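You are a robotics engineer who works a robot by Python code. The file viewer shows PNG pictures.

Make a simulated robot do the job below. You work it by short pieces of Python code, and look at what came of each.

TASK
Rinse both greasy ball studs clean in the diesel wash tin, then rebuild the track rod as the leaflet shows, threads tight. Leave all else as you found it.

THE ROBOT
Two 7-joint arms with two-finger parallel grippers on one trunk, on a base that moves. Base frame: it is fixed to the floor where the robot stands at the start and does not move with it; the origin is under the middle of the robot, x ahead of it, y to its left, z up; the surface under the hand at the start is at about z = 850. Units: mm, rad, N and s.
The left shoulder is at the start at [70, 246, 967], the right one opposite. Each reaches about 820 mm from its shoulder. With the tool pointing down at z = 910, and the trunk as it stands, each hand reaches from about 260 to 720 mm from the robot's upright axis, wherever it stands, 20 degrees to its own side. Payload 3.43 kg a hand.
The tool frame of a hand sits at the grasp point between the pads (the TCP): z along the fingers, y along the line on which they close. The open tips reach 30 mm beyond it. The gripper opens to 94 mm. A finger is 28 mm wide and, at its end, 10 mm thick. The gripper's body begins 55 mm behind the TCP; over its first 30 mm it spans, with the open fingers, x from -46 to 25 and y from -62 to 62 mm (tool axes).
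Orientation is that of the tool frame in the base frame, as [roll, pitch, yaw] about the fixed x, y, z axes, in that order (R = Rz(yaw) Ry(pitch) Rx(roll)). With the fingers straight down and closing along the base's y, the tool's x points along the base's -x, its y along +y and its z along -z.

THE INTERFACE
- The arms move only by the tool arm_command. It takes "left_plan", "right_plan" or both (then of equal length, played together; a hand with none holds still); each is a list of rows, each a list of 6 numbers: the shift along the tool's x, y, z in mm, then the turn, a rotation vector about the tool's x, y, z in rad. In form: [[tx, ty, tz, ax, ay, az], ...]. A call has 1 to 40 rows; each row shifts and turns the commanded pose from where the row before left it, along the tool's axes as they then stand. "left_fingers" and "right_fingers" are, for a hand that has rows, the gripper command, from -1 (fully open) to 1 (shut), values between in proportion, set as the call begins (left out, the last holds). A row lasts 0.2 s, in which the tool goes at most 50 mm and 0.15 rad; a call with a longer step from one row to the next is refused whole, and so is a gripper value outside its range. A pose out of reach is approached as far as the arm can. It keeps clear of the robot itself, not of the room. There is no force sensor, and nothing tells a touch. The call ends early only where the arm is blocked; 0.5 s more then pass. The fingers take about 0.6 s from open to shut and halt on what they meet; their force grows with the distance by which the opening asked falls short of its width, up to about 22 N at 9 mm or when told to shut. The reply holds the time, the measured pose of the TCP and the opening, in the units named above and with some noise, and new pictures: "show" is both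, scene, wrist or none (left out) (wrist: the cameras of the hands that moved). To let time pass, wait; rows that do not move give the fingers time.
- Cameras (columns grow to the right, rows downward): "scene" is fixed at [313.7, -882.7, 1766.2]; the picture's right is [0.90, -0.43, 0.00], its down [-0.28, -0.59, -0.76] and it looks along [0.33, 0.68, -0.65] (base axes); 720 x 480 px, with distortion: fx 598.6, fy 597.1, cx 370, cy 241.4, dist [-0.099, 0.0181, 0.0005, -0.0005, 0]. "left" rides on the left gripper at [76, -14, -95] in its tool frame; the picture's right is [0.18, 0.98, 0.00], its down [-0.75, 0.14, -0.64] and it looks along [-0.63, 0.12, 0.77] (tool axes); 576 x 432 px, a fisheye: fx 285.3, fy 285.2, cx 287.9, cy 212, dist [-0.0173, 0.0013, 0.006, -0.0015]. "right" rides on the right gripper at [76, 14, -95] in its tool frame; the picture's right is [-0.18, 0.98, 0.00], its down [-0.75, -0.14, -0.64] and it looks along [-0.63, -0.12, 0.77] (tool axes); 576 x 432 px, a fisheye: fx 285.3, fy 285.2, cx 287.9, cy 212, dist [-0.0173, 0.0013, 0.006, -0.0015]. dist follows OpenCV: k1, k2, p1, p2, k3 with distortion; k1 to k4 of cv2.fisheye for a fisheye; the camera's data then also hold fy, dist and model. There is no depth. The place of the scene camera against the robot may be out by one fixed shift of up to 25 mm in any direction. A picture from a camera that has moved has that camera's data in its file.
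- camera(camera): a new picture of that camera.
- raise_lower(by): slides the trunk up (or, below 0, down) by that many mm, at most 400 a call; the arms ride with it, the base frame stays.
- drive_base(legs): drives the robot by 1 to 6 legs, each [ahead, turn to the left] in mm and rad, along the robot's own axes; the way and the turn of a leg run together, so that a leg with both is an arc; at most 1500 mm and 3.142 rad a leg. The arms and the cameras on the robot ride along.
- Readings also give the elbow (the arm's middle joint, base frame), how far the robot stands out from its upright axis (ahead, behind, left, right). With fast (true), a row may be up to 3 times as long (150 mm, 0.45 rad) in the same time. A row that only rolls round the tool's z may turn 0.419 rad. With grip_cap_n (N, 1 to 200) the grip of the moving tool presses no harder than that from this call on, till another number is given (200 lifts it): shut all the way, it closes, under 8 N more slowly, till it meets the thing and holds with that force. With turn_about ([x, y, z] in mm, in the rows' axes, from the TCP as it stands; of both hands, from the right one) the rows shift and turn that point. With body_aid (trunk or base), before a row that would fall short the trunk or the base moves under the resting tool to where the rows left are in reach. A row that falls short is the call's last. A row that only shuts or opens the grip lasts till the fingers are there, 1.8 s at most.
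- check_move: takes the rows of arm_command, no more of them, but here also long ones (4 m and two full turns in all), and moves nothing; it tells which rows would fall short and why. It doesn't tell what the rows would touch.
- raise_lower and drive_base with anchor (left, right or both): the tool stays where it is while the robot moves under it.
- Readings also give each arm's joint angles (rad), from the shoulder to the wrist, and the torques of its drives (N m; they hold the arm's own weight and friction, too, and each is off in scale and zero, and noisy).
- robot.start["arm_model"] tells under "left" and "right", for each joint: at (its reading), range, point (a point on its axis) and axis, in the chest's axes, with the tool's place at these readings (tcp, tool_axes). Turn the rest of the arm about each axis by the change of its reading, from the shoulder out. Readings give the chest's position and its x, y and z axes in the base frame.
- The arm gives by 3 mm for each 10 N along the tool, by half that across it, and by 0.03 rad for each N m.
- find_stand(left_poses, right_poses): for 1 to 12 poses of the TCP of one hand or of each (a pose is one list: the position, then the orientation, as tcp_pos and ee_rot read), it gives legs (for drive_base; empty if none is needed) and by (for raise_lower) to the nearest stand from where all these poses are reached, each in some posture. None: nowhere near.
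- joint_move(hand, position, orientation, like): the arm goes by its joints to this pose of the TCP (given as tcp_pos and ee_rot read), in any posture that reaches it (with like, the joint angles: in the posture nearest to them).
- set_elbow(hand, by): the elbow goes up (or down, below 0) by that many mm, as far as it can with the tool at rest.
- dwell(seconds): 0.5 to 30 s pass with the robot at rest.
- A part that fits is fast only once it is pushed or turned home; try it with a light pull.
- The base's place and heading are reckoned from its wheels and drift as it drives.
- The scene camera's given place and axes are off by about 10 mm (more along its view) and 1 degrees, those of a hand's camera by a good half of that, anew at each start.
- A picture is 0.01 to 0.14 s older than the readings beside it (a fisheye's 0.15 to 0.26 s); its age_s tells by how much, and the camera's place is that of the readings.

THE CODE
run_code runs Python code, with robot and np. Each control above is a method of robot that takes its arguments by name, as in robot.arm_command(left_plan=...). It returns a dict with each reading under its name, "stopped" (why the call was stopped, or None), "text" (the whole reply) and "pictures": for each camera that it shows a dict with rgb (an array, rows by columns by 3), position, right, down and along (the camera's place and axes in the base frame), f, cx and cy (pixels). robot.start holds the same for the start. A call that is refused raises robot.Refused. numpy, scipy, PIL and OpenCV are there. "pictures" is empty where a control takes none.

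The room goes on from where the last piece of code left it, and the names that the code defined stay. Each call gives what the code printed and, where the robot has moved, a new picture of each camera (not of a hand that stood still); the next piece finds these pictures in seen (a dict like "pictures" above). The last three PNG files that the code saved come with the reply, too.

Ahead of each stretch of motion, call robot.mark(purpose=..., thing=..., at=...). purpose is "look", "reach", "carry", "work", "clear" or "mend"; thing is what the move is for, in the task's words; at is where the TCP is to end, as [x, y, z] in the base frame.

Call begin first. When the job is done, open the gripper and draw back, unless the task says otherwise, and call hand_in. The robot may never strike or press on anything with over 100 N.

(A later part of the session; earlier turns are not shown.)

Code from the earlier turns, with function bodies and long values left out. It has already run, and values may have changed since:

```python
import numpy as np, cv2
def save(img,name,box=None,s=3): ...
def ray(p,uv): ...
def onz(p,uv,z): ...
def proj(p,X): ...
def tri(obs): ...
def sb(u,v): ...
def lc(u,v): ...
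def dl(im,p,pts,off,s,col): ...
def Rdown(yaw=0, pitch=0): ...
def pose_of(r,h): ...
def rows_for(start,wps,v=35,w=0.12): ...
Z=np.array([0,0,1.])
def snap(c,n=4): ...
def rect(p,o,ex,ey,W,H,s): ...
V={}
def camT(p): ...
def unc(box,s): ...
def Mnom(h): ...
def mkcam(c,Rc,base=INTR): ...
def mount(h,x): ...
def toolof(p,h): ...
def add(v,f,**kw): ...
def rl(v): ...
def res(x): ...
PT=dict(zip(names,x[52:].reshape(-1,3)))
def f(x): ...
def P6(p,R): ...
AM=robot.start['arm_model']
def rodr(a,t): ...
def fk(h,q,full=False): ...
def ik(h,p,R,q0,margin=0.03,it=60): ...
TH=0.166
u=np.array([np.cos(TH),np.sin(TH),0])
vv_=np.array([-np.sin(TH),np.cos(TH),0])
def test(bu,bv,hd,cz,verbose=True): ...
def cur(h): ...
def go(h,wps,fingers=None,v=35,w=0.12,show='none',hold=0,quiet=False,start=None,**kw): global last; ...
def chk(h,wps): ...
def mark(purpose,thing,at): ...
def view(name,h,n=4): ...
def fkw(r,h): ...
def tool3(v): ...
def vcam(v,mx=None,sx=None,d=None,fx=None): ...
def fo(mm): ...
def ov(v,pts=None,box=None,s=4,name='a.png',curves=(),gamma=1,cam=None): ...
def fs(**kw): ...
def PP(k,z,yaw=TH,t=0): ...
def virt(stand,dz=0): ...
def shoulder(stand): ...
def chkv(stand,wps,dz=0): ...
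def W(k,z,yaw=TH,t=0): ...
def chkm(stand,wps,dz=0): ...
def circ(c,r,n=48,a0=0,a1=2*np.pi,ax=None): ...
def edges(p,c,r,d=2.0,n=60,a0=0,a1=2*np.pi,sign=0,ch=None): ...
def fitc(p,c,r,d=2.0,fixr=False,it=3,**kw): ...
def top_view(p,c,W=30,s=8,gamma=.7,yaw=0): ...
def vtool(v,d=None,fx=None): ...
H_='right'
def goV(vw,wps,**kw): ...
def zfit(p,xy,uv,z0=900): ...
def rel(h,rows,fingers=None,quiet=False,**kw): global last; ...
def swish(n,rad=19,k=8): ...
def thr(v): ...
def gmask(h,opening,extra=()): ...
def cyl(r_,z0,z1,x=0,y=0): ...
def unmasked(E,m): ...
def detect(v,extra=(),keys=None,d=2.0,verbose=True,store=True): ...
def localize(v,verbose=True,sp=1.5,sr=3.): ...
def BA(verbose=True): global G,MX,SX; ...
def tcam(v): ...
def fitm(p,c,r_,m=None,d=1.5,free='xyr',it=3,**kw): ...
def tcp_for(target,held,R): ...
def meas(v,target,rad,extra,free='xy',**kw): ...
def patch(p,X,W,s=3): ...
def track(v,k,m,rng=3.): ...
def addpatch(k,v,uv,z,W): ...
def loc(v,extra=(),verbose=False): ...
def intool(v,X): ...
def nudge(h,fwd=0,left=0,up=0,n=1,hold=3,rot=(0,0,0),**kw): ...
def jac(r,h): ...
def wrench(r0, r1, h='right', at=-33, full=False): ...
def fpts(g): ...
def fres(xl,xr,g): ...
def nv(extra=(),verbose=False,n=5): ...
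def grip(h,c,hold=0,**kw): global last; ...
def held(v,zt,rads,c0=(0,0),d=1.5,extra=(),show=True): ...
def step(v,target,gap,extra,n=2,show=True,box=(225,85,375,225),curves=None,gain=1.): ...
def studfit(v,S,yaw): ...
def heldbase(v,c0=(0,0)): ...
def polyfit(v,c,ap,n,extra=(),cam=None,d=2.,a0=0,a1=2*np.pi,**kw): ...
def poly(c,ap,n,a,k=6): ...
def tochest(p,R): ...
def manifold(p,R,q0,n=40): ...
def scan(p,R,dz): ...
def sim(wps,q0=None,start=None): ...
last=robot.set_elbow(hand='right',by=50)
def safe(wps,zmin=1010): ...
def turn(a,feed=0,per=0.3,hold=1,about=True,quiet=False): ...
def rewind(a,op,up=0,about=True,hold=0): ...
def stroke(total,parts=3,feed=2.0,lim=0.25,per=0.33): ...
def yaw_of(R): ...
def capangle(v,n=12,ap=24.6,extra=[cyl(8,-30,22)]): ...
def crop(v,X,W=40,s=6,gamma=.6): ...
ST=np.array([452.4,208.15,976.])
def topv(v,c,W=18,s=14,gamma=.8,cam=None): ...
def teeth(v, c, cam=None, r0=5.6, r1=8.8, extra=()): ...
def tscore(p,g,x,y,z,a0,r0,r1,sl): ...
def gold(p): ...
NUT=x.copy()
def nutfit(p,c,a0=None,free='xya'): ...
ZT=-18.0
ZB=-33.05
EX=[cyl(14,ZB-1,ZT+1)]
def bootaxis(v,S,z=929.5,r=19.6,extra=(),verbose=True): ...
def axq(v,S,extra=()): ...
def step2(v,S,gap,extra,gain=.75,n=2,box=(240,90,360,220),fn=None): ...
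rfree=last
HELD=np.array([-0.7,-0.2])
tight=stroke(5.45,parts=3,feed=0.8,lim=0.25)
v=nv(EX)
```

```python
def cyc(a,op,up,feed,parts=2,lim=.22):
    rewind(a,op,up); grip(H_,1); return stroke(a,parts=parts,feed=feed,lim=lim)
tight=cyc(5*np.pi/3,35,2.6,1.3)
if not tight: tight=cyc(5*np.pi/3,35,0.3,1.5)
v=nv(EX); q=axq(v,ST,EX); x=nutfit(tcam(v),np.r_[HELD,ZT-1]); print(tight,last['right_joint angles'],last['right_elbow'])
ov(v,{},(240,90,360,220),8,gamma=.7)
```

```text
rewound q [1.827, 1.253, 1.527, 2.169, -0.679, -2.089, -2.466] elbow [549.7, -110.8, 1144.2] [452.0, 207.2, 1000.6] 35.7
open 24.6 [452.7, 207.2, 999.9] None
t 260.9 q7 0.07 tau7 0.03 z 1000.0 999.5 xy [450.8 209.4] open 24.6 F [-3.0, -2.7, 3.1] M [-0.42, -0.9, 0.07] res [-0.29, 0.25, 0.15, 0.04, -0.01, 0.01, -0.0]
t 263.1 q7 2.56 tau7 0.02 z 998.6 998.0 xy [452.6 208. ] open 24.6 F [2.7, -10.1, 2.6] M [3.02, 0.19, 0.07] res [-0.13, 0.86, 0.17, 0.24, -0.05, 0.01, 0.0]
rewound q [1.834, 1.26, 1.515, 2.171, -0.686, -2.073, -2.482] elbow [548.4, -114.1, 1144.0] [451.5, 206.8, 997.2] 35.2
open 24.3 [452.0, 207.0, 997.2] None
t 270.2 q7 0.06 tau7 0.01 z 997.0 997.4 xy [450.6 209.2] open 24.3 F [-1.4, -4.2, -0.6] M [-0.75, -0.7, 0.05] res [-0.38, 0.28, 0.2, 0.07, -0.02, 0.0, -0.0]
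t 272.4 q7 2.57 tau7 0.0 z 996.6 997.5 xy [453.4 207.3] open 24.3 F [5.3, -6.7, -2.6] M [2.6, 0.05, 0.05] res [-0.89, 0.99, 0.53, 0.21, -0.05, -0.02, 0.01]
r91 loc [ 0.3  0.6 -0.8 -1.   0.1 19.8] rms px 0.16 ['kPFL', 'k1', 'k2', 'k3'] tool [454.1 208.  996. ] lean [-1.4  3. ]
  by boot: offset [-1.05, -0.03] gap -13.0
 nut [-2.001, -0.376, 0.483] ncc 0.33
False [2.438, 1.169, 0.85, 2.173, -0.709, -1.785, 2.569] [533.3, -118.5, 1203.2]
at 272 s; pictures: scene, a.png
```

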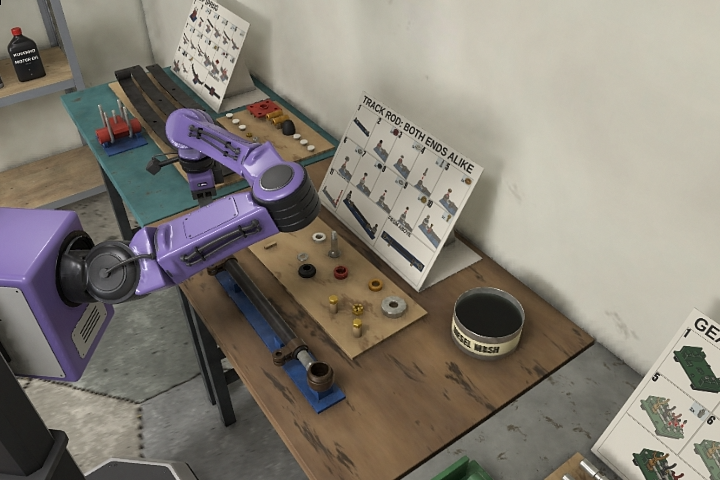

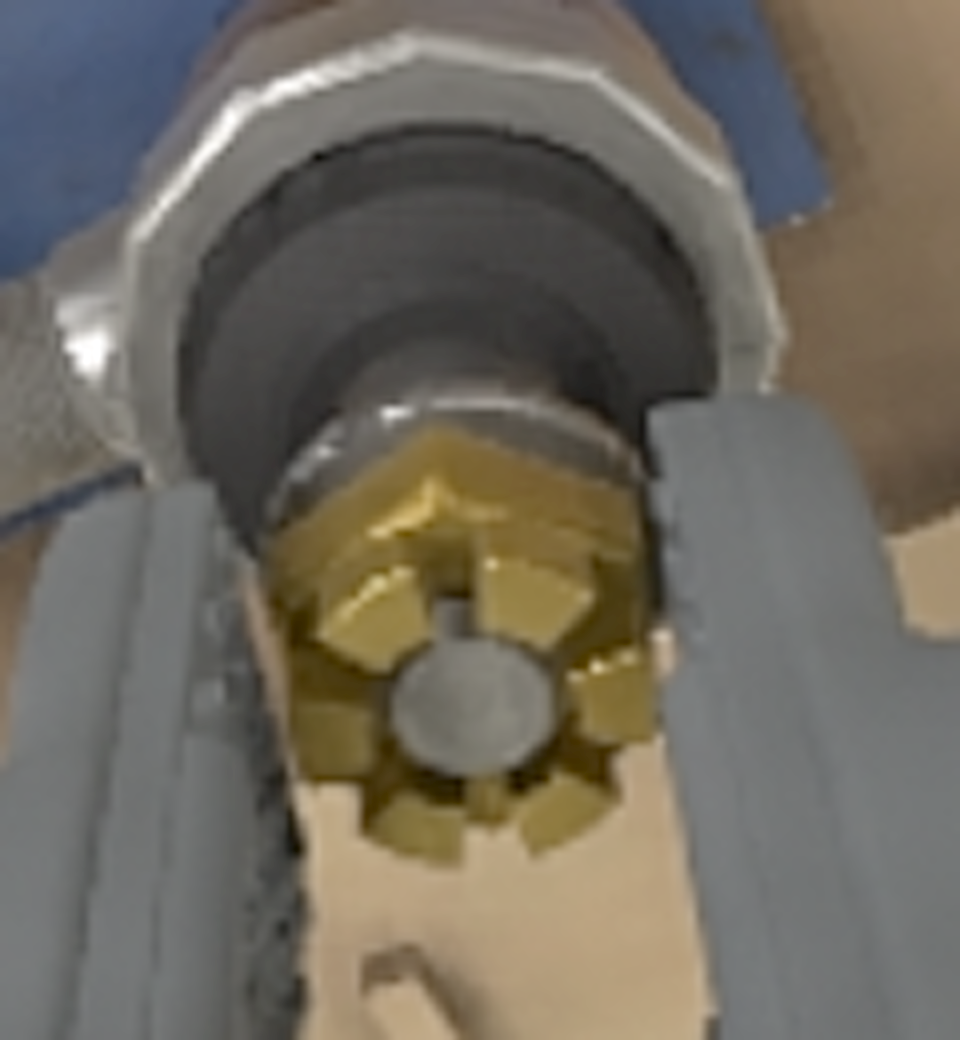

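```python
HELD=np.array([-1.6,-0.2])
tight=cyc(5*np.pi/3,35,0.4,1.6,parts=3)
v=nv(EX); q=axq(v,ST,EX); x=nutfit(tcam(v),np.r_[HELD,ZT-1]); print(tight,last['right_joint angles'],last['right_elbow'])
ov(v,{},(240,90,360,220),8,gamma=.7)
```

```text
rewound q [1.815, 1.262, 1.539, 2.178, -0.686, -2.084, -2.47] elbow [551.0, -111.6, 1140.8] [450.1, 206.6, 997.6] 35.0
open 24.4 [452.9, 206.5, 996.3] None
t 278.5 q7 -0.78 tau7 0.03 z 995.9 996.4 xy [449.3 208.2] open 24.3 F [-8.3, -1.1, 2.2] M [-0.4, -0.06, 0.07] res [-0.19, 0.1, 0.1, 0.02, -0.0, 0.0, -0.0]
t 280.1 q7 0.89 tau7 0.01 z 996.1 996.1 xy [451.9 209.9] open 24.3 F [-3.6, -5.8, -1.0] M [-0.2, -1.66, 0.05] res [-0.56, 0.47, 0.31, 0.13, -0.03, 0.0, 0.0]
t 281.8 q7 2.56 tau7 0.0 z 995.1 995.7 xy [453.1 209.2] open 24.3 F [6.5, -6.4, 0.0] M [2.1, 0.25, 0.04] res [-0.75, 0.83, 0.44, 0.16, -0.04, -0.02, 0.0]
r92 loc [ 1.   0.1  0.3 -1.8  0.8 25.2] rms px 0.17 ['clampL', 'kPFL', 'k1', 'k2', 'k3'] tool [453.9 208.4 995.6] lean [-1.4  0.4]
  by boot: offset [0.13, -0.17] gap -13.5
 nut [-2.189, -0.178, 0.464] ncc 0.35
False [2.436, 1.168, 0.852, 2.171, -0.707, -1.787, 2.56] [535.4, -116.0, 1208.3]
at 282 s; pictures: scene, a.png
```

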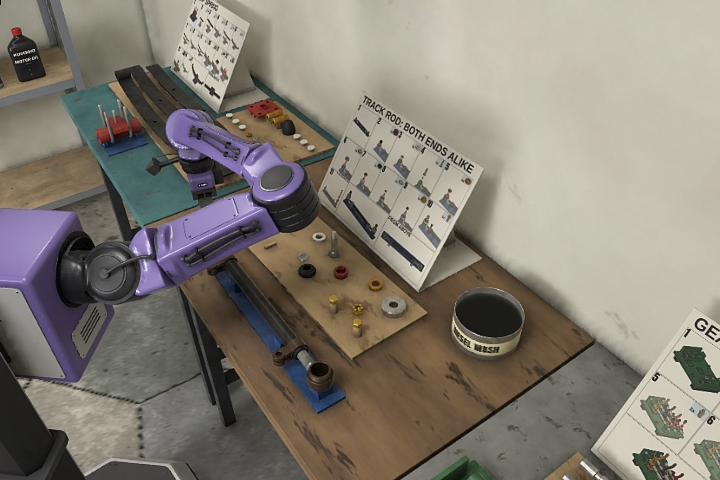

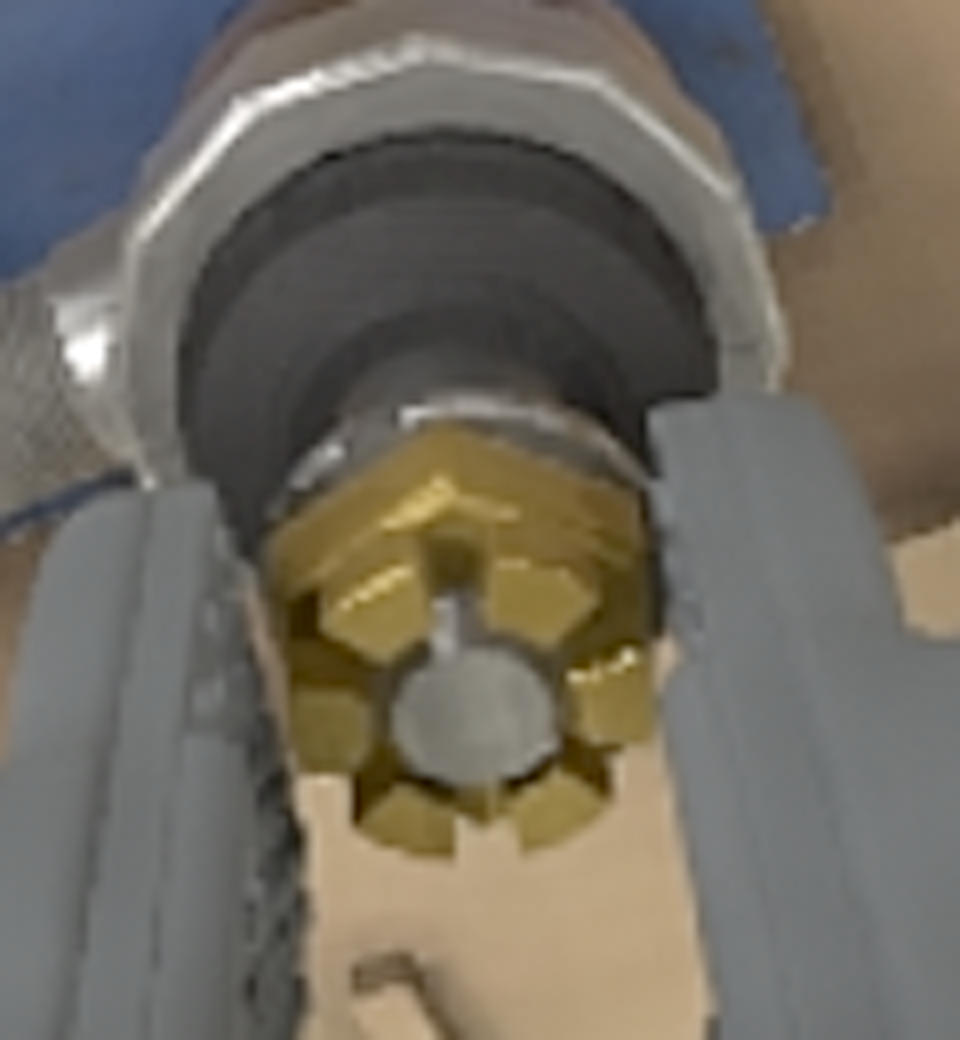

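```python
tight=cyc(5*np.pi/3,35,0.4,1.2,parts=4,lim=.15)
v=nv(EX); q=axq(v,ST,EX); x=nutfit(tcam(v),np.r_[HELD,ZT-1]); print(tight,last['right_joint angles'],last['right_elbow'],last['right_joint torques'])
ov(v,{},(240,90,360,220),8,gamma=.7)
```

```text
rewound q [1.812, 1.257, 1.531, 2.175, -0.693, -2.08, -2.47] elbow [552.1, -112.8, 1145.1] [450.4, 206.6, 995.8] 35.3
open 24.2 [452.4, 205.7, 994.9] None
t 287.6 q7 -1.21 tau7 0.0 z 996.0 993.9 xy [450.6 207. ] open 24.2 F [-6.0, 2.3, -1.3] M [-0.34, 0.49, 0.04] res [-0.45, 0.13, 0.22, 0.05, -0.01, -0.0, 0.0]
t 288.9 q7 0.06 tau7 0.0 z 994.5 995.5 xy [450.  208.4] open 24.2 F [-5.6, -6.1, 0.0] M [-0.44, -0.31, 0.04] res [-0.48, 0.17, 0.24, 0.04, -0.01, -0.01, 0.0]
t 290.3 q7 1.32 tau7 0.04 z 994.7 994.2 xy [452.4 208.5] open 24.2 F [-1.5, -5.3, -4.5] M [0.35, -1.01, 0.08] res [-0.49, 0.34, 0.26, 0.09, -0.02, -0.0, 0.0]
t 291.5 q7 2.55 tau7 0.22 z 994.2 994.0 xy [450.6 207.4] open 24.0 F [-1.0, -8.8, -0.7] M [2.49, 0.26, 0.26] res [-0.85, 0.98, 0.5, 0.19, -0.05, -0.02, 0.01]
r93 loc [ 1.2  1.1  0.3 -1.   1.1 28.5] rms px 0.27 ['clampL', 'kPFL', 'k1', 'k2', 'k3', 'kPFL2'] tool [451.1 208.4 994.4] lean [-8.6  0.1]
  by boot: offset [3.13, -0.1] gap -14.7
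 nut [0.721, -0.47, 0.287] ncc 0.35
True [2.44, 1.164, 0.841, 2.171, -0.705, -1.775, 2.548] [536.0, -114.7, 1207.8] [14.43, -2.78, 7.28, -2.47, -0.23, -0.43, 0.22]
at 292 s; pictures: scene, a.png
```

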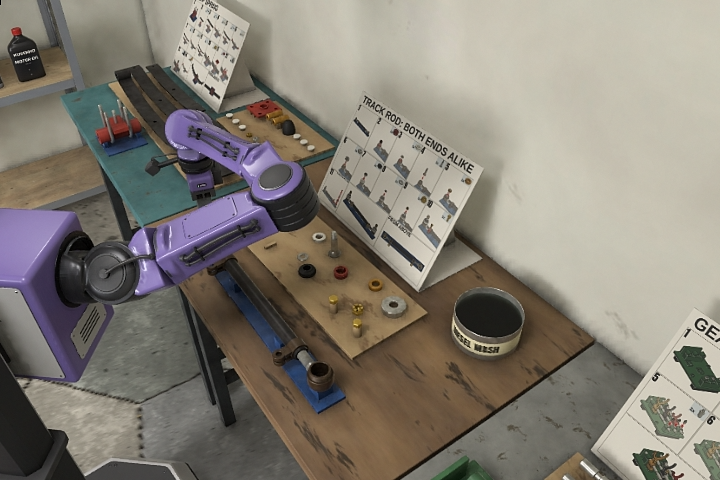

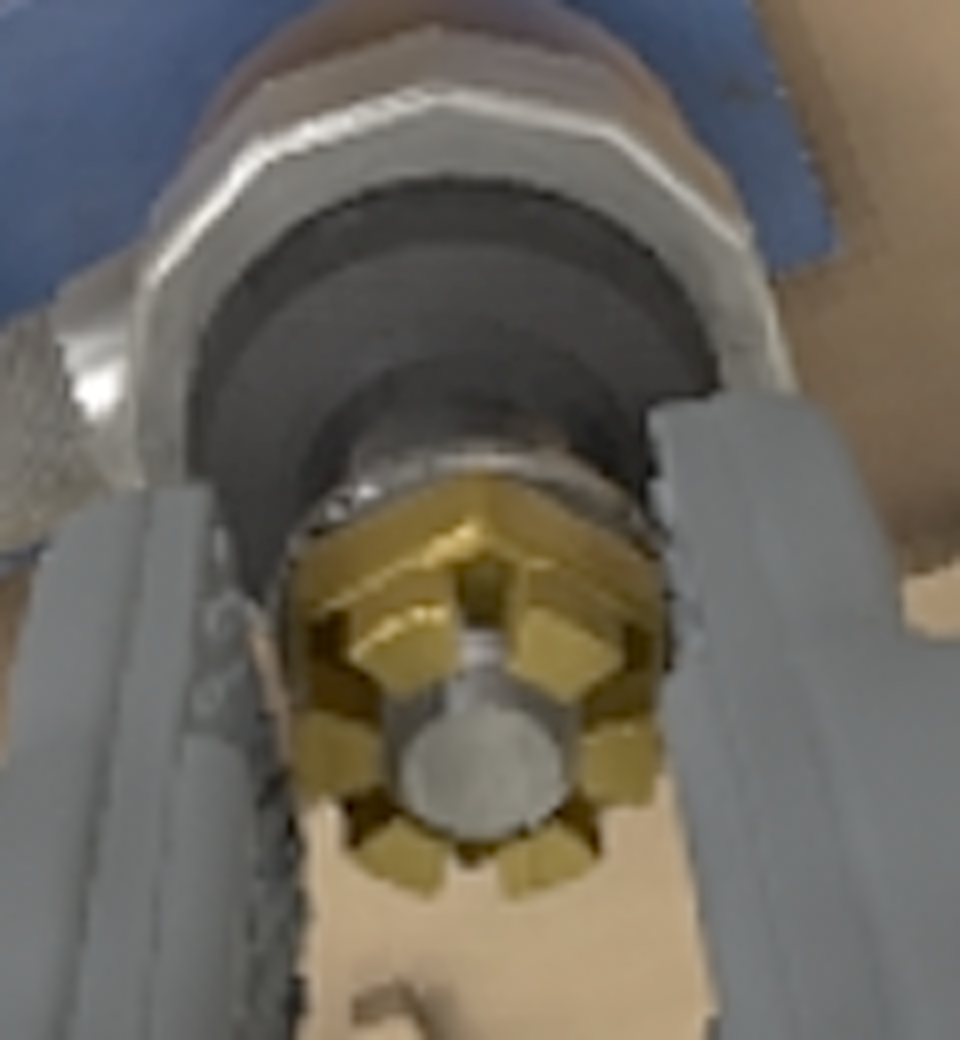

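```python
def nutang(v,z):
    p=vcam(v); g=gold(p); S=ST
    aa=np.arange(0,np.pi/3,.01); sc=[max(tscore(p,g,S[0]+dx,S[1]+dy,z,a,*NUT[4:]) for dx,dy in [(0,0)]) for a in aa]
    i=int(np.argmax(sc)); return round(aa[i],2),round(sc[i],2)
print('before',[nutang(v,z) for z in (974,975,976)], yaw_of(vtool(v)[1]))
HELD=np.array([-0.8,-0.2])
rewind(2*np.pi/3,35,0.3); grip(H_,1)
for k in range(3): turn(0.65,per=.22,hold=1)
rel(H_,[[0]*6]*2,quiet=True)
v=nv(EX); q=axq(v,ST,EX); print('after',[nutang(v,z) for z in (974,975,976)], yaw_of(vtool(v)[1]))
ov(v,{},(240,90,360,220),8,gamma=.7)
```

```text
before [(np.float64(0.25), np.float64(0.33)), (np.float64(0.25), np.float64(0.33)), (np.float64(0.25), np.float64(0.27))] -0.0633438059775299
rewound q [2.159, 1.225, 1.155, 2.169, -0.705, -1.927, 0.567] elbow [545.9, -114.0, 1175.0] [451.2, 206.8, 996.1] 35.1
open 24.0 [451.9, 208.5, 993.5] None
t 295.4 q7 1.20 tau7 -0.05 z 995.2 995.6 xy [452.4 207.7] open 21.9 F [-6.8, -5.0, -2.4] M [0.5, -1.78, -0.01] res [0.22, 0.39, -0.06, 0.14, -0.03, 0.03, -0.0]
t 296.8 q7 1.80 tau7 0.14 z 995.1 995.0 xy [452.2 207.4] open 24.3 F [-6.5, -7.7, -0.5] M [1.71, -1.66, 0.19] res [-0.76, 0.78, 0.44, 0.19, -0.04, -0.01, 0.0]
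t 297.9 q7 2.42 tau7 0.3 z 995.5 995.4 xy [452.7 207.8] open 22.6 F [-2.5, -9.2, -1.2] M [2.57, -0.34, 0.34] res [0.33, 0.55, -0.08, 0.21, -0.04, 0.03, -0.0]
r94 loc [-0.2  1.2  0.3 -0.   2.8  0.2] rms px 0.18 ['bootR', 'clampL', 'kPFL', 'k1', 'k2', 'k3'] tool [452.6 208.4 995.2] lean [-5.8  0.2]
  by boot: offset [0.78, -0.12] gap -13.8
after [(np.float64(0.21), np.float64(0.35)), (np.float64(0.22), np.float64(0.34)), (np.float64(0.23), np.float64(0.29))] 0.05520213436740744
at 298 s; pictures: scene, right, a.png
```

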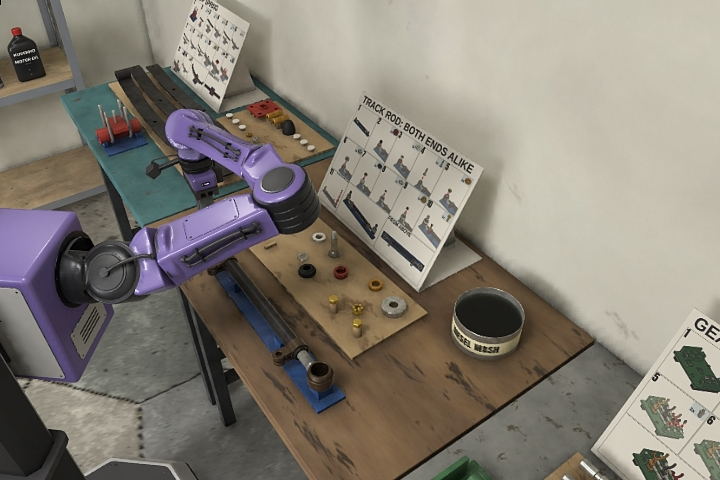

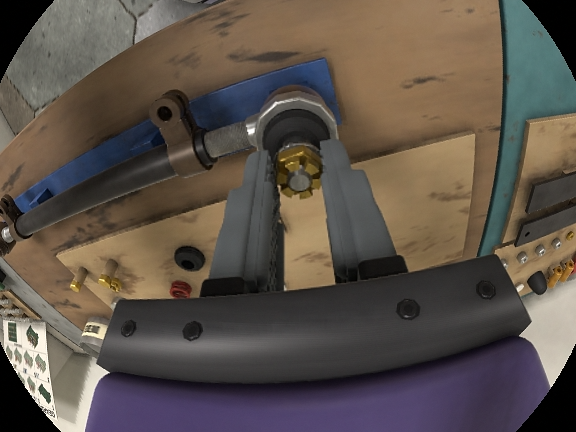

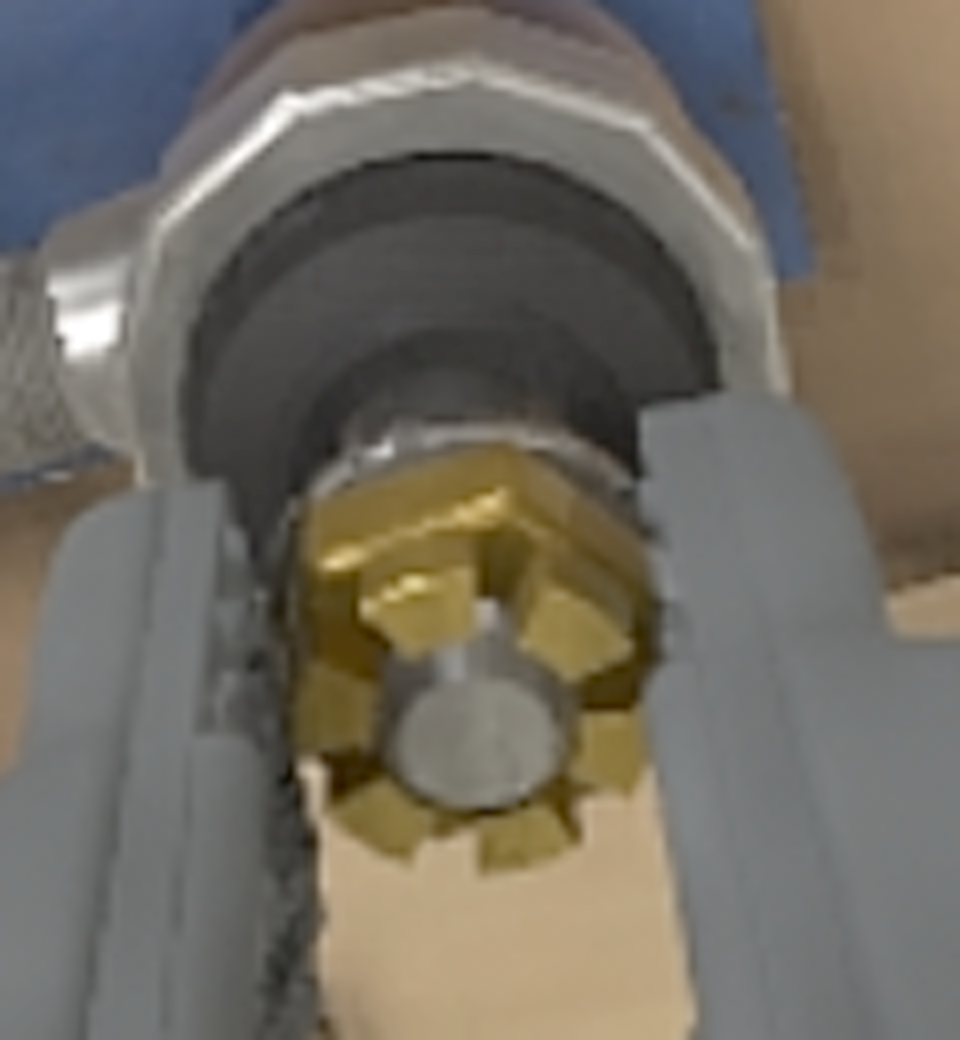

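```python
def stand_arc(L,a):
    x,y,th=last['robot x, y, heading']; ch=L*(np.sinc(a/2/np.pi)); B=np.array([x+ch*np.cos(th+a/2),y+ch*np.sin(th+a/2),0])
    return (B@u,B@vv_,th+a-TH)
TG={'boltL':(626.4,-74.8,918),'clampL':(427.5,120.9,935),'clampLh':(427.5,120.9,975),'sockR':(524.3,-244.7,946),'sockRh':(524.3,-244.7,1035),'clampR':(475.3,-172,935),'clampRh':(475.3,-172,975),'whiteR':(688.5,154.6,890),'stud':(699.5,88,937),'capR':(739.5,-125,893),'orR':(735.5,-48.6,894)}
lim=np.array(AM['right']['range'])
def evalstand(L,a,dz=0):
    st=stand_arc(L,a); f=virt(st,dz); S=shoulder(st); print('L',L,'a',a,'dz',dz,'stand',np.round(st,2),'shoulder',S[:2].round())
    for k,p in TG.items():
        pp,RR=f(np.array(p,float),Rdown(TH+st[2]))
        m=manifold(pp,RR,[2.0,1.2,1.0,1.9,-.7,-1.8,1.0],16)
        m=[x for x in m if np.linalg.norm(fk('right',x[1])[0]-tochest(pp,RR)[0])<1]
        if not m: print('  ',k,'out of reach'); continue
        b=max(m,key=lambda x:x[3]+.0001*x[2]); ok=[x[2]+dz for x in m if x[3]>.15]
        print('   %-8s margin %.2f'%(k,b[3]),np.round(b[1][:6],2).tolist(),'elbow z %.0f'%(b[2]+dz),'range',(round(min(ok)),round(max(ok))) if ok else None)
evalstand(0,-.5); evalstand(90,-.84); evalstand(60,-.75)
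```

```text
L 0 a -0.5 dz 0 stand [ 12.4 -10.9   0.4] shoulder [ 198. -185.]
   boltL    margin 0.73 [2.22, 1.14, 0.77, 1.78, -0.89, -1.58] elbow z 1183 range (1042, 1317)
   clampL   margin 0.48 [2.47, 0.32, 0.66, 2.03, -0.56, -1.03] elbow z 1322 range (1007, 1365)
   clampLh  margin 0.49 [2.47, 0.43, 0.78, 2.02, -0.55, -1.23] elbow z 1316 range (1034, 1379)
   sockR    margin 0.28 [0.87, 2.06, 2.17, 2.24, -0.87, -1.61] elbow z 1204 range (1001, 1204)
   sockRh   margin 0.34 [1.21, 1.96, 2.19, 2.17, -0.55, -2.15] elbow z 1164 range (1080, 1198)
   clampR   margin 0.08 [0.85, 1.95, 2.24, 2.44, -0.93, -1.64] elbow z 1187 range None
   clampRh  margin 0.09 [0.94, 1.95, 2.3, 2.42, -0.76, -1.8] elbow z 1183 range None
   whiteR   margin 0.77 [1.52, 0.37, 1.55, 0.83, -1.01, -1.82] elbow z 1102 range (1034, 1197)
   stud     margin 1.00 [1.66, 0.6, 1.45, 1.06, -0.88, -1.86] elbow z 1135 range (1034, 1253)
   capR     margin 1.18 [1.78, 1.06, 1.15, 1.24, -0.9, -1.66] elbow z 1140 range (1040, 1255)
   orR      margin 1.14 [1.75, 0.88, 1.17, 1.18, -0.87, -1.65] elbow z 1143 range (1030, 1249)
L 90 a -0.84 dz 0 stand [91.  27.3  0. ] shoulder [ 200. -186.]
   boltL    margin 0.73 [2.2, 0.7, 0.75, 1.79, -0.77, -1.34] elbow z 1238 range (1007, 1332)
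   clampL   margin 0.48 [2.41, 0.09, 0.94, 2.03, -0.57, -1.03] elbow z 1322 range (1000, 1366)
   clampLh  margin 0.50 [2.45, 0.16, 1.01, 2.02, -0.49, -1.17] elbow z 1329 range (1032, 1378)
   sockR    margin 0.27 [0.93, 1.63, 2.26, 2.24, -0.88, -1.94] elbow z 1128 range (1089, 1130)
   sockRh   margin 0.34 [2.58, 1.55, 0.9, 2.18, -0.5, -2.32] elbow z 1131 range (1125, 1133)
   clampR   margin 0.07 [2.89, 1.35, 0.24, 2.44, -0.93, -1.67] elbow z 1179 range None
   clampRh  margin 0.09 [2.86, 1.41, 0.43, 2.43, -0.76, -1.88] elbow z 1166 range None
   whiteR   margin 0.43 [1.52, 0.03, 1.53, 0.83, -1.01, -1.82] elbow z 1102 range (1023, 1192)
   stud     margin 0.66 [1.62, 0.26, 1.52, 1.07, -0.9, -1.9] elbow z 1129 range (1020, 1253)
   capR     margin 1.14 [1.66, 0.74, 1.33, 1.25, -0.93, -1.7] elbow z 1130 range (1009, 1258)
   orR      margin 0.98 [1.55, 0.58, 1.51, 1.18, -0.99, -1.8] elbow z 1110 range (1006, 1250)
L 60 a -0.75 dz 0 stand [63.9 17.1  0.1] shoulder [ 195. -189.]
   boltL    margin 0.75 [2.21, 0.79, 0.73, 1.76, -0.79, -1.38] elbow z 1229 range (1012, 1328)
   clampL   margin 0.51 [2.44, 0.12, 0.84, 2.01, -0.52, -1.01] elbow z 1326 range (1001, 1365)
   clampLh  margin 0.52 [2.43, 0.23, 0.95, 2.0, -0.51, -1.2] elbow z 1323 range (1032, 1377)
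   sockR    margin 0.29 [0.93, 1.72, 2.24, 2.23, -0.89, -1.87] elbow z 1143 range (1052, 1147)
   sockRh   margin 0.35 [1.29, 1.63, 2.18, 2.16, -0.51, -2.32] elbow z 1132 range (1108, 1135)
   clampR   margin 0.09 [0.84, 1.58, 2.33, 2.42, -0.92, -1.93] elbow z 1120 range None
   clampRh  margin 0.11 [2.81, 1.57, 0.51, 2.41, -0.73, -2.07] elbow z 1124 range None
   whiteR   margin 0.49 [1.52, 0.08, 1.54, 0.77, -1.01, -1.83] elbow z 1101 range (1031, 1187)
   stud     margin 0.73 [1.61, 0.33, 1.53, 1.02, -0.91, -1.9] elbow z 1127 range (1032, 1247)
   capR     margin 1.18 [1.75, 0.78, 1.16, 1.22, -0.86, -1.63] elbow z 1146 range (1013, 1254)
   orR      margin 1.04 [1.54, 0.64, 1.51, 1.15, -0.99, -1.81] elbow z 1109 range (1011, 1245)
at 298 s; pictures: none, as the robot has not moved
```

```python
import time
_m=AM['right']; _ax=np.array([np.array(a)/np.linalg.norm(a) for a in _m['axis']]); _pt=np.array(_m['point'],float); _at=np.array(_m['at']); _tcp=np.array(_m['tcp'],float); _TA=np.array(_m['tool_axes']).T
_K=np.array([[[0,-a[2],a[1]],[a[2],0,-a[0]],[-a[1],a[0],0]] for a in _ax]); _K2=_K@_K; I3=np.eye(3); I6=np.eye(6)
def ffk(q):
    d=q-_at; Rs=I3+np.sin(d)[:,None,None]*_K+(1-np.cos(d))[:,None,None]*_K2; R=I3; t=np.zeros(3); pts=np.empty((7,3)); axs=np.empty((7,3))
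    for i in range(7):
        pts[i]=R@_pt[i]+t; axs[i]=R@_ax[i]; R=R@Rs[i]; t=pts[i]-R@_pt[i]
    return R@_tcp+t,R@_TA,pts,axs
def fik(p,R,q,it=6):
    for i in range(it):
        P_,Rt,pts,axs=ffk(q); E=R@Rt.T; e=np.r_[p-P_,100*(E[2,1]-E[1,2]),100*(E[0,2]-E[2,0]),100*(E[1,0]-E[0,1])]
        if e@e<.5: break
        D=P_-pts; J=np.vstack([(axs[:,[1,2,0]]*D[:,[2,0,1]]-axs[:,[2,0,1]]*D[:,[1,2,0]]).T,200*axs.T])
        dq=J.T@np.linalg.solve(J@J.T+100*I6,e); q=q+dq*min(1,.3/np.abs(dq).max())
    return q,np.sqrt(e@e),pts
class Sim:
    def __init__(s,stand,dz,q):
        s.B=u*stand[0]+vv_*stand[1]+Z*(last['chest position'][2]+dz); s.h=TH+stand[2]; s.Q=rodr(Z,s.h); s.q=np.array(q,float)
        P_,Rt,_,_=ffk(s.q); s.p=s.Q@P_+s.B; s.y=yaw_of(s.Q@Rt); s.log=[]; s.tag=''
    def to(s,p,y=None):
        p=np.array(p,float); y=s.y if y is None else y; n=int(max(np.linalg.norm(p-s.p)/45,abs(y-s.y)/.3))+1
        for k in range(1,n+1):
            yy=s.y+(y-s.y)*k/n-s.h; c,sn=np.cos(yy),np.sin(yy)
            s.q,e,pts=fik(s.Q.T@(s.p+(p-s.p)*k/n-s.B),np.array([[-c,-sn,0],[-sn,c,0],[0,0,-1.]]),s.q)
            mg=np.minimum(s.q-lim[:,0],lim[:,1]-s.q)[:6]; s.log.append((s.tag,mg.min() if e<3 else -1,mg.argmin(),pts[3][2]+s.B[2],s.q.copy()))
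        s.p=p; s.y=y
    def elbow(s,dzz):
        P_,Rt,pts,axs=ffk(s.q); z1=pts[3][2]+dzz
        for i in range(80):
            P2,R2,pts,axs=ffk(s.q); J=np.vstack([np.cross(axs,P2-pts).T,200*axs.T]); n=np.linalg.svd(J)[2][-1]
            g=ffk(s.q+.01*n)[2][3][2]-pts[3][2]
            if abs(pts[3][2]-z1)<6: break
            s.q=fik(P_,Rt,s.q+.04*n*np.sign(g)*np.sign(z1-pts[3][2]))[0]
    def part(s,tag,a,b,y,zc=1030,screw=False):
        s.tag=tag; s.to([a[0],a[1],a[2]+30],y); s.to(a); s.to([a[0],a[1],a[2]+40])
        if screw:
            s.to([b[0],b[1],zc],y+3.8)
            for k in range(3): s.to(s.p,s.y+(s.q[6]+2.65))
            s.to(b); y0=s.y; s.to(b,y0-5.4); s.to(b,y0); s.to(b,y0-5.4)
        else: s.to([b[0],b[1],zc]); s.to(b)
        s.to([b[0],b[1],b[2]+25])
    def rep(s):
        return {t:(round(min(l[1] for l in s.log if l[0]==t),2),int(min([l for l in s.log if l[0]==t],key=lambda l:l[1])[2])+1,round(min(l[3] for l in s.log if l[0]==t))) for t in dict.fromkeys(l[0] for l in s.log)}
def full(L,a,dz=0,el=0,y=0.2):
    s=Sim(stand_arc(L,a),dz,last['right_joint angles']); s.to(s.p+[0,0,25-dz*0])
    if el: s.elbow(el)
    SR=PT['sockR']; P=lambda k,z:np.r_[PT[k][:2],z]
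    s.part('bL',P('boltL',920),P('clampL',935),y,985,True)
    s.part('red',P('redR',892),P('sockR',952),y,985); s.part('wh',P('whiteR',890),P('sockR',952),y,985)
    s.part('st',[699.5,88,937],P('sockR',989),y,1015); s.part('or',P('orR',894),P('sockR',952),y,1025)
    s.part('cap',P('capR',894),P('sockR',948),y,1025,True); s.part('boot',P('bootR',891),P('sockR',960),y); s.part('wa',P('washR',889),P('sockR',989),y)
    s.part('nut',P('nutR',891),P('sockR',997),y,1030,True); s.part('bR',P('boltR',920),P('clampR',935),y,985,True)
    return s
t0=time.time(); s=full(60,-.85); print(time.time()-t0,s.rep())
for L,a in [(0,-.6),(40,-.8),(80,-.95),(130,-1.1)]:
    for el in (0,110):
        s=full(L,a,0,el); print(L,a,el,shoulder(stand_arc(L,a))[:2].round(),s.rep())
```

```text
0.32735753059387207 {'': (np.float64(0.37), 4, 1210), 'bL': (np.float64(0.12), 6, 988), 'red': (np.float64(0.36), 4, 1133), 'wh': (np.float64(0.13), 2, 1105), 'st': (np.float64(0.38), 4, 1144), 'or': (np.float64(0.36), 4, 1138), 'cap': (np.float64(0.36), 4, 1122), 'boot': (np.float64(0.37), 4, 1108), 'wa': (np.float64(0.38), 4, 1109), 'nut': (np.float64(0.39), 4, 1112), 'bR': (np.float64(-0.51), 6, 966)}
0 -0.6 0 [ 180. -203.] {'': (np.float64(0.37), 4, 1210), 'bL': (np.float64(0.47), 4, 1037), 'red': (np.float64(0.34), 4, 1074), 'wh': (np.float64(0.34), 4, 1055), 'st': (np.float64(0.07), 1, 1041), 'or': (np.float64(-0.86), 1, 1106), 'cap': (np.float64(-1.22), 1, 979), 'boot': (np.float64(-0.28), 1, 1000), 'wa': (np.float64(-1.17), 1, 961), 'nut': (np.float64(-1.0), 1, 944), 'bR': (np.float64(0.06), 1, 1085)}
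0 -0.6 110 [ 180. -203.] {'': (np.float64(0.37), 4, 1210), 'bL': (np.float64(0.2), 1, 1105), 'red': (np.float64(-0.15), 1, 1012), 'wh': (np.float64(-1.53), 1, 994), 'st': (np.float64(-1.42), 1, 1021), 'or': (np.float64(-1.22), 1, 989), 'cap': (np.float64(-1.15), 1, 968), 'boot': (np.float64(-1.21), 1, 974), 'wa': (np.float64(-1.24), 1, 979), 'nut': (np.float64(-1.01), 1, 955), 'bR': (np.float64(0.1), 1, 1086)}
40 -0.8 0 [ 169. -209.] {'': (np.float64(0.37), 4, 1210), 'bL': (np.float64(0.19), 6, 995), 'red': (np.float64(0.38), 4, 1129), 'wh': (-1, 2, 1094), 'st': (np.float64(0.4), 4, 1139), 'or': (np.float64(0.38), 4, 1133), 'cap': (np.float64(0.38), 4, 1122), 'boot': (np.float64(0.38), 4, 1112), 'wa': (np.float64(0.4), 4, 1113), 'nut': (np.float64(0.4), 4, 1118), 'bR': (np.float64(-0.38), 3, 969)}
40 -0.8 110 [ 169. -209.] {'': (np.float64(0.37), 4, 1210), 'bL': (np.float64(0.26), 1, 1066), 'red': (np.float64(0.2), 1, 1148), 'wh': (-1, 2, 1091), 'st': (np.float64(-0.03), 1, 1177), 'or': (np.float64(-0.05), 1, 1167), 'cap': (np.float64(0.28), 1, 1126), 'boot': (np.float64(0.38), 4, 1127), 'wa': (np.float64(0.4), 4, 1134), 'nut': (np.float64(0.4), 4, 1124), 'bR': (np.float64(0.19), 4, 1085)}
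80 -0.95 0 [ 168. -207.] {'': (np.float64(0.37), 4, 1210), 'bL': (np.float64(-0.03), 6, 977), 'red': (np.float64(0.38), 4, 1144), 'wh': (-1, 2, 1095), 'st': (np.float64(0.33), 2, 1150), 'or': (np.float64(0.38), 4, 1138), 'cap': (np.float64(0.38), 4, 1111), 'boot': (np.float64(0.39), 4, 1095), 'wa': (np.float64(0.4), 4, 1095), 'nut': (np.float64(-0.14), 3, 1036), 'bR': (np.float64(-0.8), 6, 966)}
80 -0.95 110 [ 168. -207.] {'': (np.float64(0.37), 4, 1210), 'bL': (np.float64(0.24), 1, 1042), 'red': (np.float64(0.38), 4, 1180), 'wh': (-1, 2, 1092), 'st': (np.float64(0.29), 1, 1172), 'or': (np.float64(0.25), 1, 1167), 'cap': (np.float64(0.38), 4, 1130), 'boot': (np.float64(0.39), 4, 1138), 'wa': (np.float64(0.4), 4, 1133), 'nut': (np.float64(0.41), 4, 1107), 'bR': (np.float64(-0.07), 3, 991)}
130 -1.1 0 [ 176. -201.] {'': (np.float64(0.37), 4, 1210), 'bL': (np.float64(-0.19), 6, 970), 'red': (np.float64(0.36), 4, 1143), 'wh': (np.float64(-0.06), 2, 1109), 'st': (np.float64(0.25), 2, 1152), 'or': (np.float64(0.36), 4, 1135), 'cap': (np.float64(0.36), 4, 1081), 'boot': (np.float64(0.36), 4, 1085), 'wa': (np.float64(0.38), 4, 1085), 'nut': (np.float64(-0.58), 6, 1023), 'bR': (np.float64(-0.9), 6, 966)}
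130 -1.1 110 [ 176. -201.] {'': (np.float64(0.37), 4, 1210), 'bL': (np.float64(0.25), 1, 1021), 'red': (np.float64(0.36), 4, 1182), 'wh': (np.float64(-0.08), 2, 1117), 'st': (np.float64(0.21), 2, 1178), 'or': (np.float64(0.36), 4, 1167), 'cap': (np.float64(0.36), 4, 1118), 'boot': (np.float64(0.36), 4, 1132), 'wa': (np.float64(0.37), 2, 1126), 'nut': (np.float64(0.17), 3, 1058), 'bR': (np.float64(-0.32), 6, 966)}
at 298 s; pictures: none, as the robot has not moved
```

```python
def full(L,a,dz=0,el=0,el2=0,el3=0,y=0.2):
    s=Sim(stand_arc(L,a),dz,last['right_joint angles']); s.to(s.p+[0,0,25])
    if el: s.elbow(el)
    P=lambda k,z:np.r_[PT[k][:2],z]
    s.part('bL',P('boltL',920),P('clampL',935),y,985,True)
    if el2: s.elbow(el2)
    s.part('red',P('redR',892),P('sockR',952),y,985); s.part('wh',P('whiteR',890),P('sockR',952),y,985)
    s.part('st',[699.5,88,937],P('sockR',989),y,1015); s.part('or',P('orR',894),P('sockR',952),y,1025)
    s.part('cap',P('capR',894),P('sockR',948),y,1025,True); s.part('boot',P('bootR',891),P('sockR',960),y); s.part('wa',P('washR',889),P('sockR',989),y)
    s.part('nut',P('nutR',891),P('sockR',997),y,1030,True)
    if el3: s.elbow(el3)
    s.part('bR',P('boltR',920),P('clampR',935),y,985,True)
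    return s
out=[]
for L in (45,65,85,105):
  for a in (-.75,-.82,-.9):
    for el in (50,90):
        s=full(L,a,0,el,0,60); r=s.rep(); out.append((min(x[0] for x in r.values()),min(x[2] for x in r.values()),L,a,el,shoulder(stand_arc(L,a))[:2].round(),r))
for o in sorted(out,key=lambda o:-o[0])[:8]: print(o[:6],{k:(float(x[0]),x[1],x[2]) for k,x in o[6].items()})
```

```text
(np.float64(0.14), 1020, 85, -0.9, 50, array([ 184., -197.])) {'': (0.37, 4, 1210), 'bL': (0.39, 6, 1020), 'red': (0.33, 4, 1144), 'wh': (0.2, 2, 1130), 'st': (0.31, 1, 1161), 'or': (0.22, 1, 1156), 'cap': (0.33, 4, 1126), 'boot': (0.33, 4, 1129), 'wa': (0.35, 4, 1132), 'nut': (0.35, 4, 1119), 'bR': (0.14, 4, 1128)}
(np.float64(0.08), 1042, 85, -0.9, 90, array([ 184., -197.])) {'': (0.37, 4, 1210), 'bL': (0.31, 1, 1042), 'red': (0.33, 4, 1153), 'wh': (0.19, 2, 1134), 'st': (0.14, 1, 1175), 'or': (0.08, 1, 1170), 'cap': (0.33, 4, 1128), 'boot': (0.33, 4, 1130), 'wa': (0.35, 4, 1137), 'nut': (0.35, 4, 1121), 'bR': (0.14, 4, 1128)}
(np.float64(-0.01), 1022, 105, -0.9, 50, array([ 200., -187.])) {'': (0.37, 4, 1210), 'bL': (0.41, 6, 1022), 'red': (0.28, 4, 1124), 'wh': (0.28, 4, 1125), 'st': (0.12, 1, 1139), 'or': (-0.01, 1, 1131), 'cap': (0.24, 1, 1121), 'boot': (0.28, 4, 1122), 'wa': (0.3, 4, 1127), 'nut': (0.3, 4, 1124), 'bR': (0.08, 4, 1129)}
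(np.float64(-0.08), 1034, 65, -0.82, 50, array([ 185., -197.])) {'': (0.37, 4, 1210), 'bL': (0.42, 1, 1034), 'red': (0.33, 4, 1120), 'wh': (0.28, 2, 1121), 'st': (0.07, 1, 1134), 'or': (-0.08, 1, 1122), 'cap': (0.21, 1, 1119), 'boot': (0.33, 4, 1121), 'wa': (0.35, 4, 1126), 'nut': (0.35, 4, 1124), 'bR': (0.11, 1, 1129)}
(np.float64(-0.14), 1045, 105, -0.9, 90, array([ 200., -187.])) {'': (0.37, 4, 1210), 'bL': (0.29, 1, 1045), 'red': (0.24, 1, 1127), 'wh': (0.09, 1, 1130), 'st': (-0.08, 1, 1151), 'or': (-0.14, 1, 1139), 'cap': (0.2, 1, 1121), 'boot': (0.28, 4, 1122), 'wa': (0.3, 4, 1128), 'nut': (0.3, 4, 1124), 'bR': (0.08, 4, 1129)}
(np.float64(-0.18), 1056, 65, -0.82, 90, array([ 185., -197.])) {'': (0.37, 4, 1210), 'bL': (0.29, 1, 1056), 'red': (0.22, 1, 1121), 'wh': (0.04, 1, 1122), 'st': (-0.14, 1, 1146), 'or': (-0.18, 1, 1126), 'cap': (0.19, 1, 1119), 'boot': (0.33, 4, 1121), 'wa': (0.35, 4, 1126), 'nut': (0.35, 4, 1124), 'bR': (0.11, 1, 1129)}
(-1, 1031, 45, -0.82, 50, array([ 169., -208.])) {'': (0.37, 4, 1210), 'bL': (0.43, 1, 1031), 'red': (0.38, 4, 1141), 'wh': (-1.0, 2, 1092), 'st': (0.26, 1, 1159), 'or': (0.16, 1, 1155), 'cap': (0.38, 4, 1126), 'boot': (0.38, 4, 1128), 'wa': (0.4, 4, 1133), 'nut': (0.41, 4, 1122), 'bR': (0.19, 4, 1130)}
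(-1, 1053, 45, -0.82, 90, array([ 169., -208.])) {'': (0.37, 4, 1210), 'bL': (0.31, 1, 1053), 'red': (0.32, 1, 1149), 'wh': (-1.0, 2, 1091), 'st': (0.08, 1, 1174), 'or': (0.02, 1, 1171), 'cap': (0.32, 1, 1128), 'boot': (0.38, 4, 1130), 'wa': (0.4, 4, 1136), 'nut': (0.41, 4, 1124), 'bR': (0.19, 4, 1130)}
at 298 s; pictures: none, as the robot has not moved
```

```python
for uv in [(178,200),(182,140),(205,20)]:
    X=onz(vcam('r85'),np.array(uv,float),849); print(X,'u %.0f v %.0f'%(X@u,X@vv_))
print(robot.start['stands out'] if 'stands out' in robot.start else None)
p=snap('scene',4); V['sx']=p; pc=vcam('sx'); del V['sx']
for uv in [(228,424),(212,404)]:
    X=onz(pc,np.array(uv,float),0); print('leg foot',X,'u %.0f v %.0f'%(X@u,X@vv_))
st=stand_arc(85,-.9); print(st, u*st[0]+vv_*st[1])
x,y,th=last['robot x, y, heading']; B1=u*st[0]+vv_*st[1]
for k in ['left_tcp_pos','left_elbow','right_tcp_pos','right_elbow']:
    print(k,rodr(Z,-.9)@(np.array(last[k])-[x,y,0])+B1)
im=pc['rgb'].copy()
for X in circ(B1+[0,0,150],280,40):
    q=proj(pc,X).ravel()
    if np.abs(q).max()<2000: cv2.circle(im,(int(q[0]),int(q[1])),2,(0,255,0),-1)
save(im,'a.png',None,2)
```

```text
[383.5  23.5 849. ] u 382 v -40
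[368.6 108.6 849. ] u 381 v 46
[349.9 239.7 849. ] u 385 v 179
[658.0, 272.0, 313.0, 444.0]
leg foot [392.1 345.7   0. ] u 444 v 276
leg foot [364.6 447.8   0. ] u 434 v 381
(np.float64(87.3223509973631), np.float64(22.75788682744797), -0.027999999999999997) [82.4 36.9  0. ]
left_tcp_pos [ 441.5  405.7 1201.4]
left_elbow [ 144.8  523.9 1286.9]
right_tcp_pos [ 524.7 -172.2  995.5]
right_elbow [ 323.8 -444.4 1200.3]
at 298 s; pictures: a.png
```

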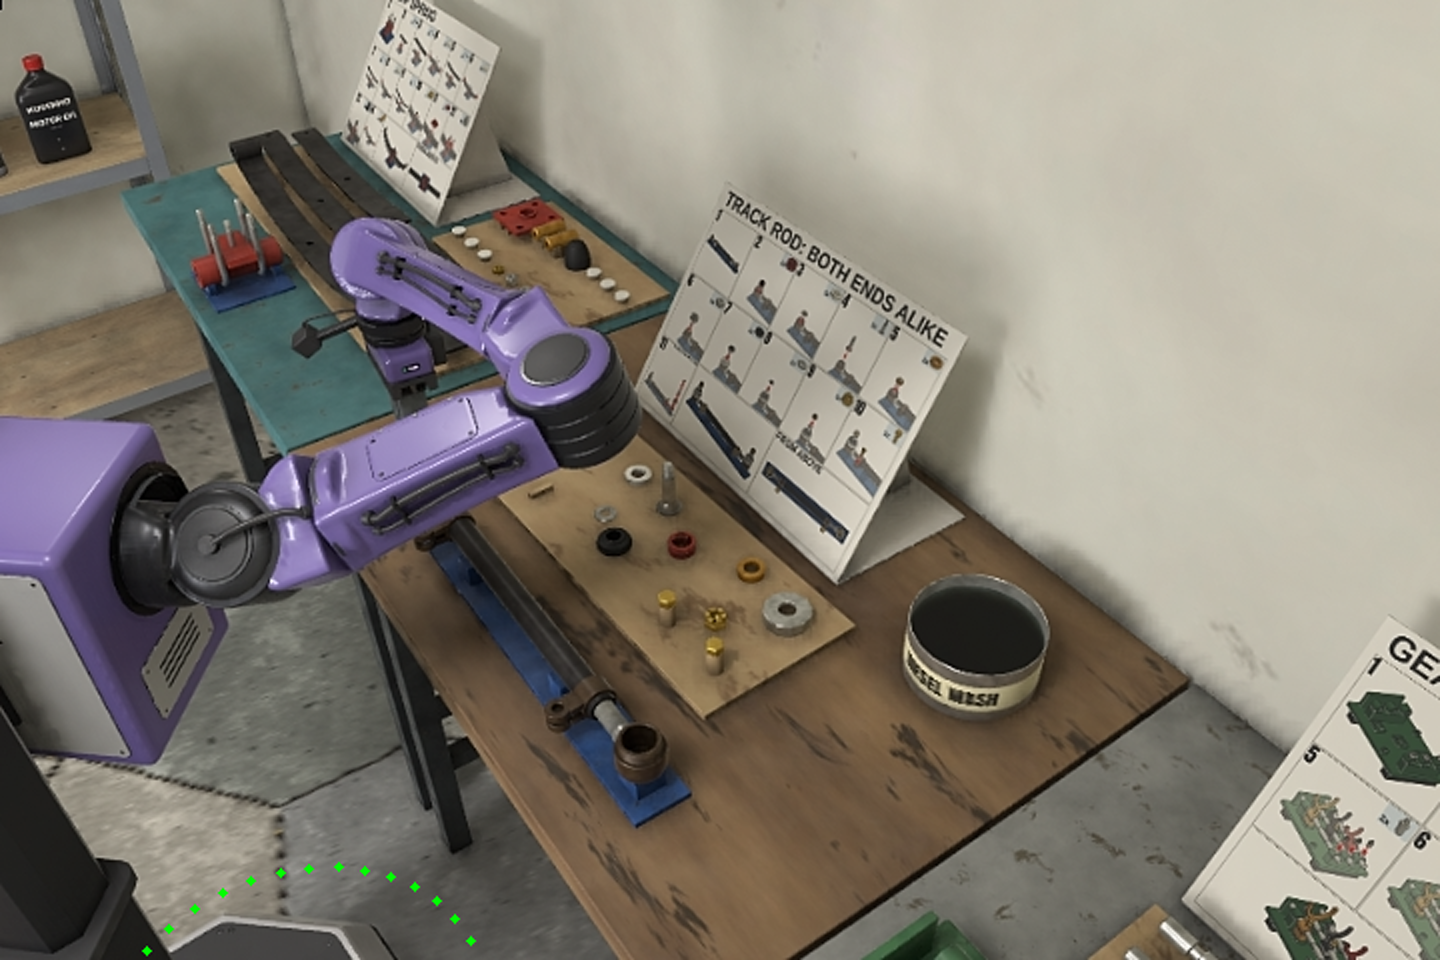

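```python
t,R=cur(H_)
mark('clear','left castle nut',[452.5,208,1022])
rel(H_,[[0]*6,[0,0,-13,0,0,0],[0,0,-14,0,0,0]],fingers=fo(38))
v=nv(); ov(v,{},(230,50,370,200),7,gamma=.7,name='b.png')
mark('reach','left clamp bolt',[525,-172,1022])
last=robot.drive_base(legs=[[85,-0.9]]); print(last['text'])
```

```text
t 299.8 pos [450.3, 206.7, 1022.4] rot [3.141, -0.004, -3.094] open 37.9 q7 2.449 tau [13.88, -3.25, 7.95, -2.58, 0.08, -0.05, -0.03]
r95 loc [-0.1  0.8 -0.3 -0.1  0.2 -1.4] rms px 0.11 ['kPFL', 'k1', 'k2', 'k3'] tool [ 451.1  208.  1022.1] lean [-3.6  0.2]
t: 302.9
left_tcp_pos: [431.3, 413.2, 1201.7]
left_ee_rot: [3.137, 0.006, 2.943]
left_opening: 93.8
left_joint angles: [2.96, 0.983, 0.703, 1.798, -0.035, -2.304, 1.08]
left_joint torques: [8.85, -8.41, 6.34, -5.4, -0.02, 0.11, -0.01]
left_elbow: [132.4, 527.9, 1285.2]
right_tcp_pos: [526.1, -163.4, 1021.8]
right_ee_rot: [3.141, -0.002, 2.306]
right_opening: 37.9
right_joint angles: [2.468, 1.157, 0.892, 2.147, -0.613, -1.864, 2.445]
right_joint torques: [14.54, -2.7, 7.94, -1.95, 0.07, -0.14, -0.01]
right_elbow: [328.2, -434.1, 1213.4]
trunk travel left (down, up): [-697.0, 143.0]
robot x, y, heading: [81.7, 37.6, 0.154]
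stands out: [463.0, 272.0, 555.0, 578.0]
chest position: [80.6, 36.6, 1116.5]
chest axes: [[0.9882, 0.1529, -0.0002], [-0.1529, 0.9882, 0.0003], [0.0002, -0.0003, 1.0]]
at 303 s; pictures: scene, right, left, b.png
```

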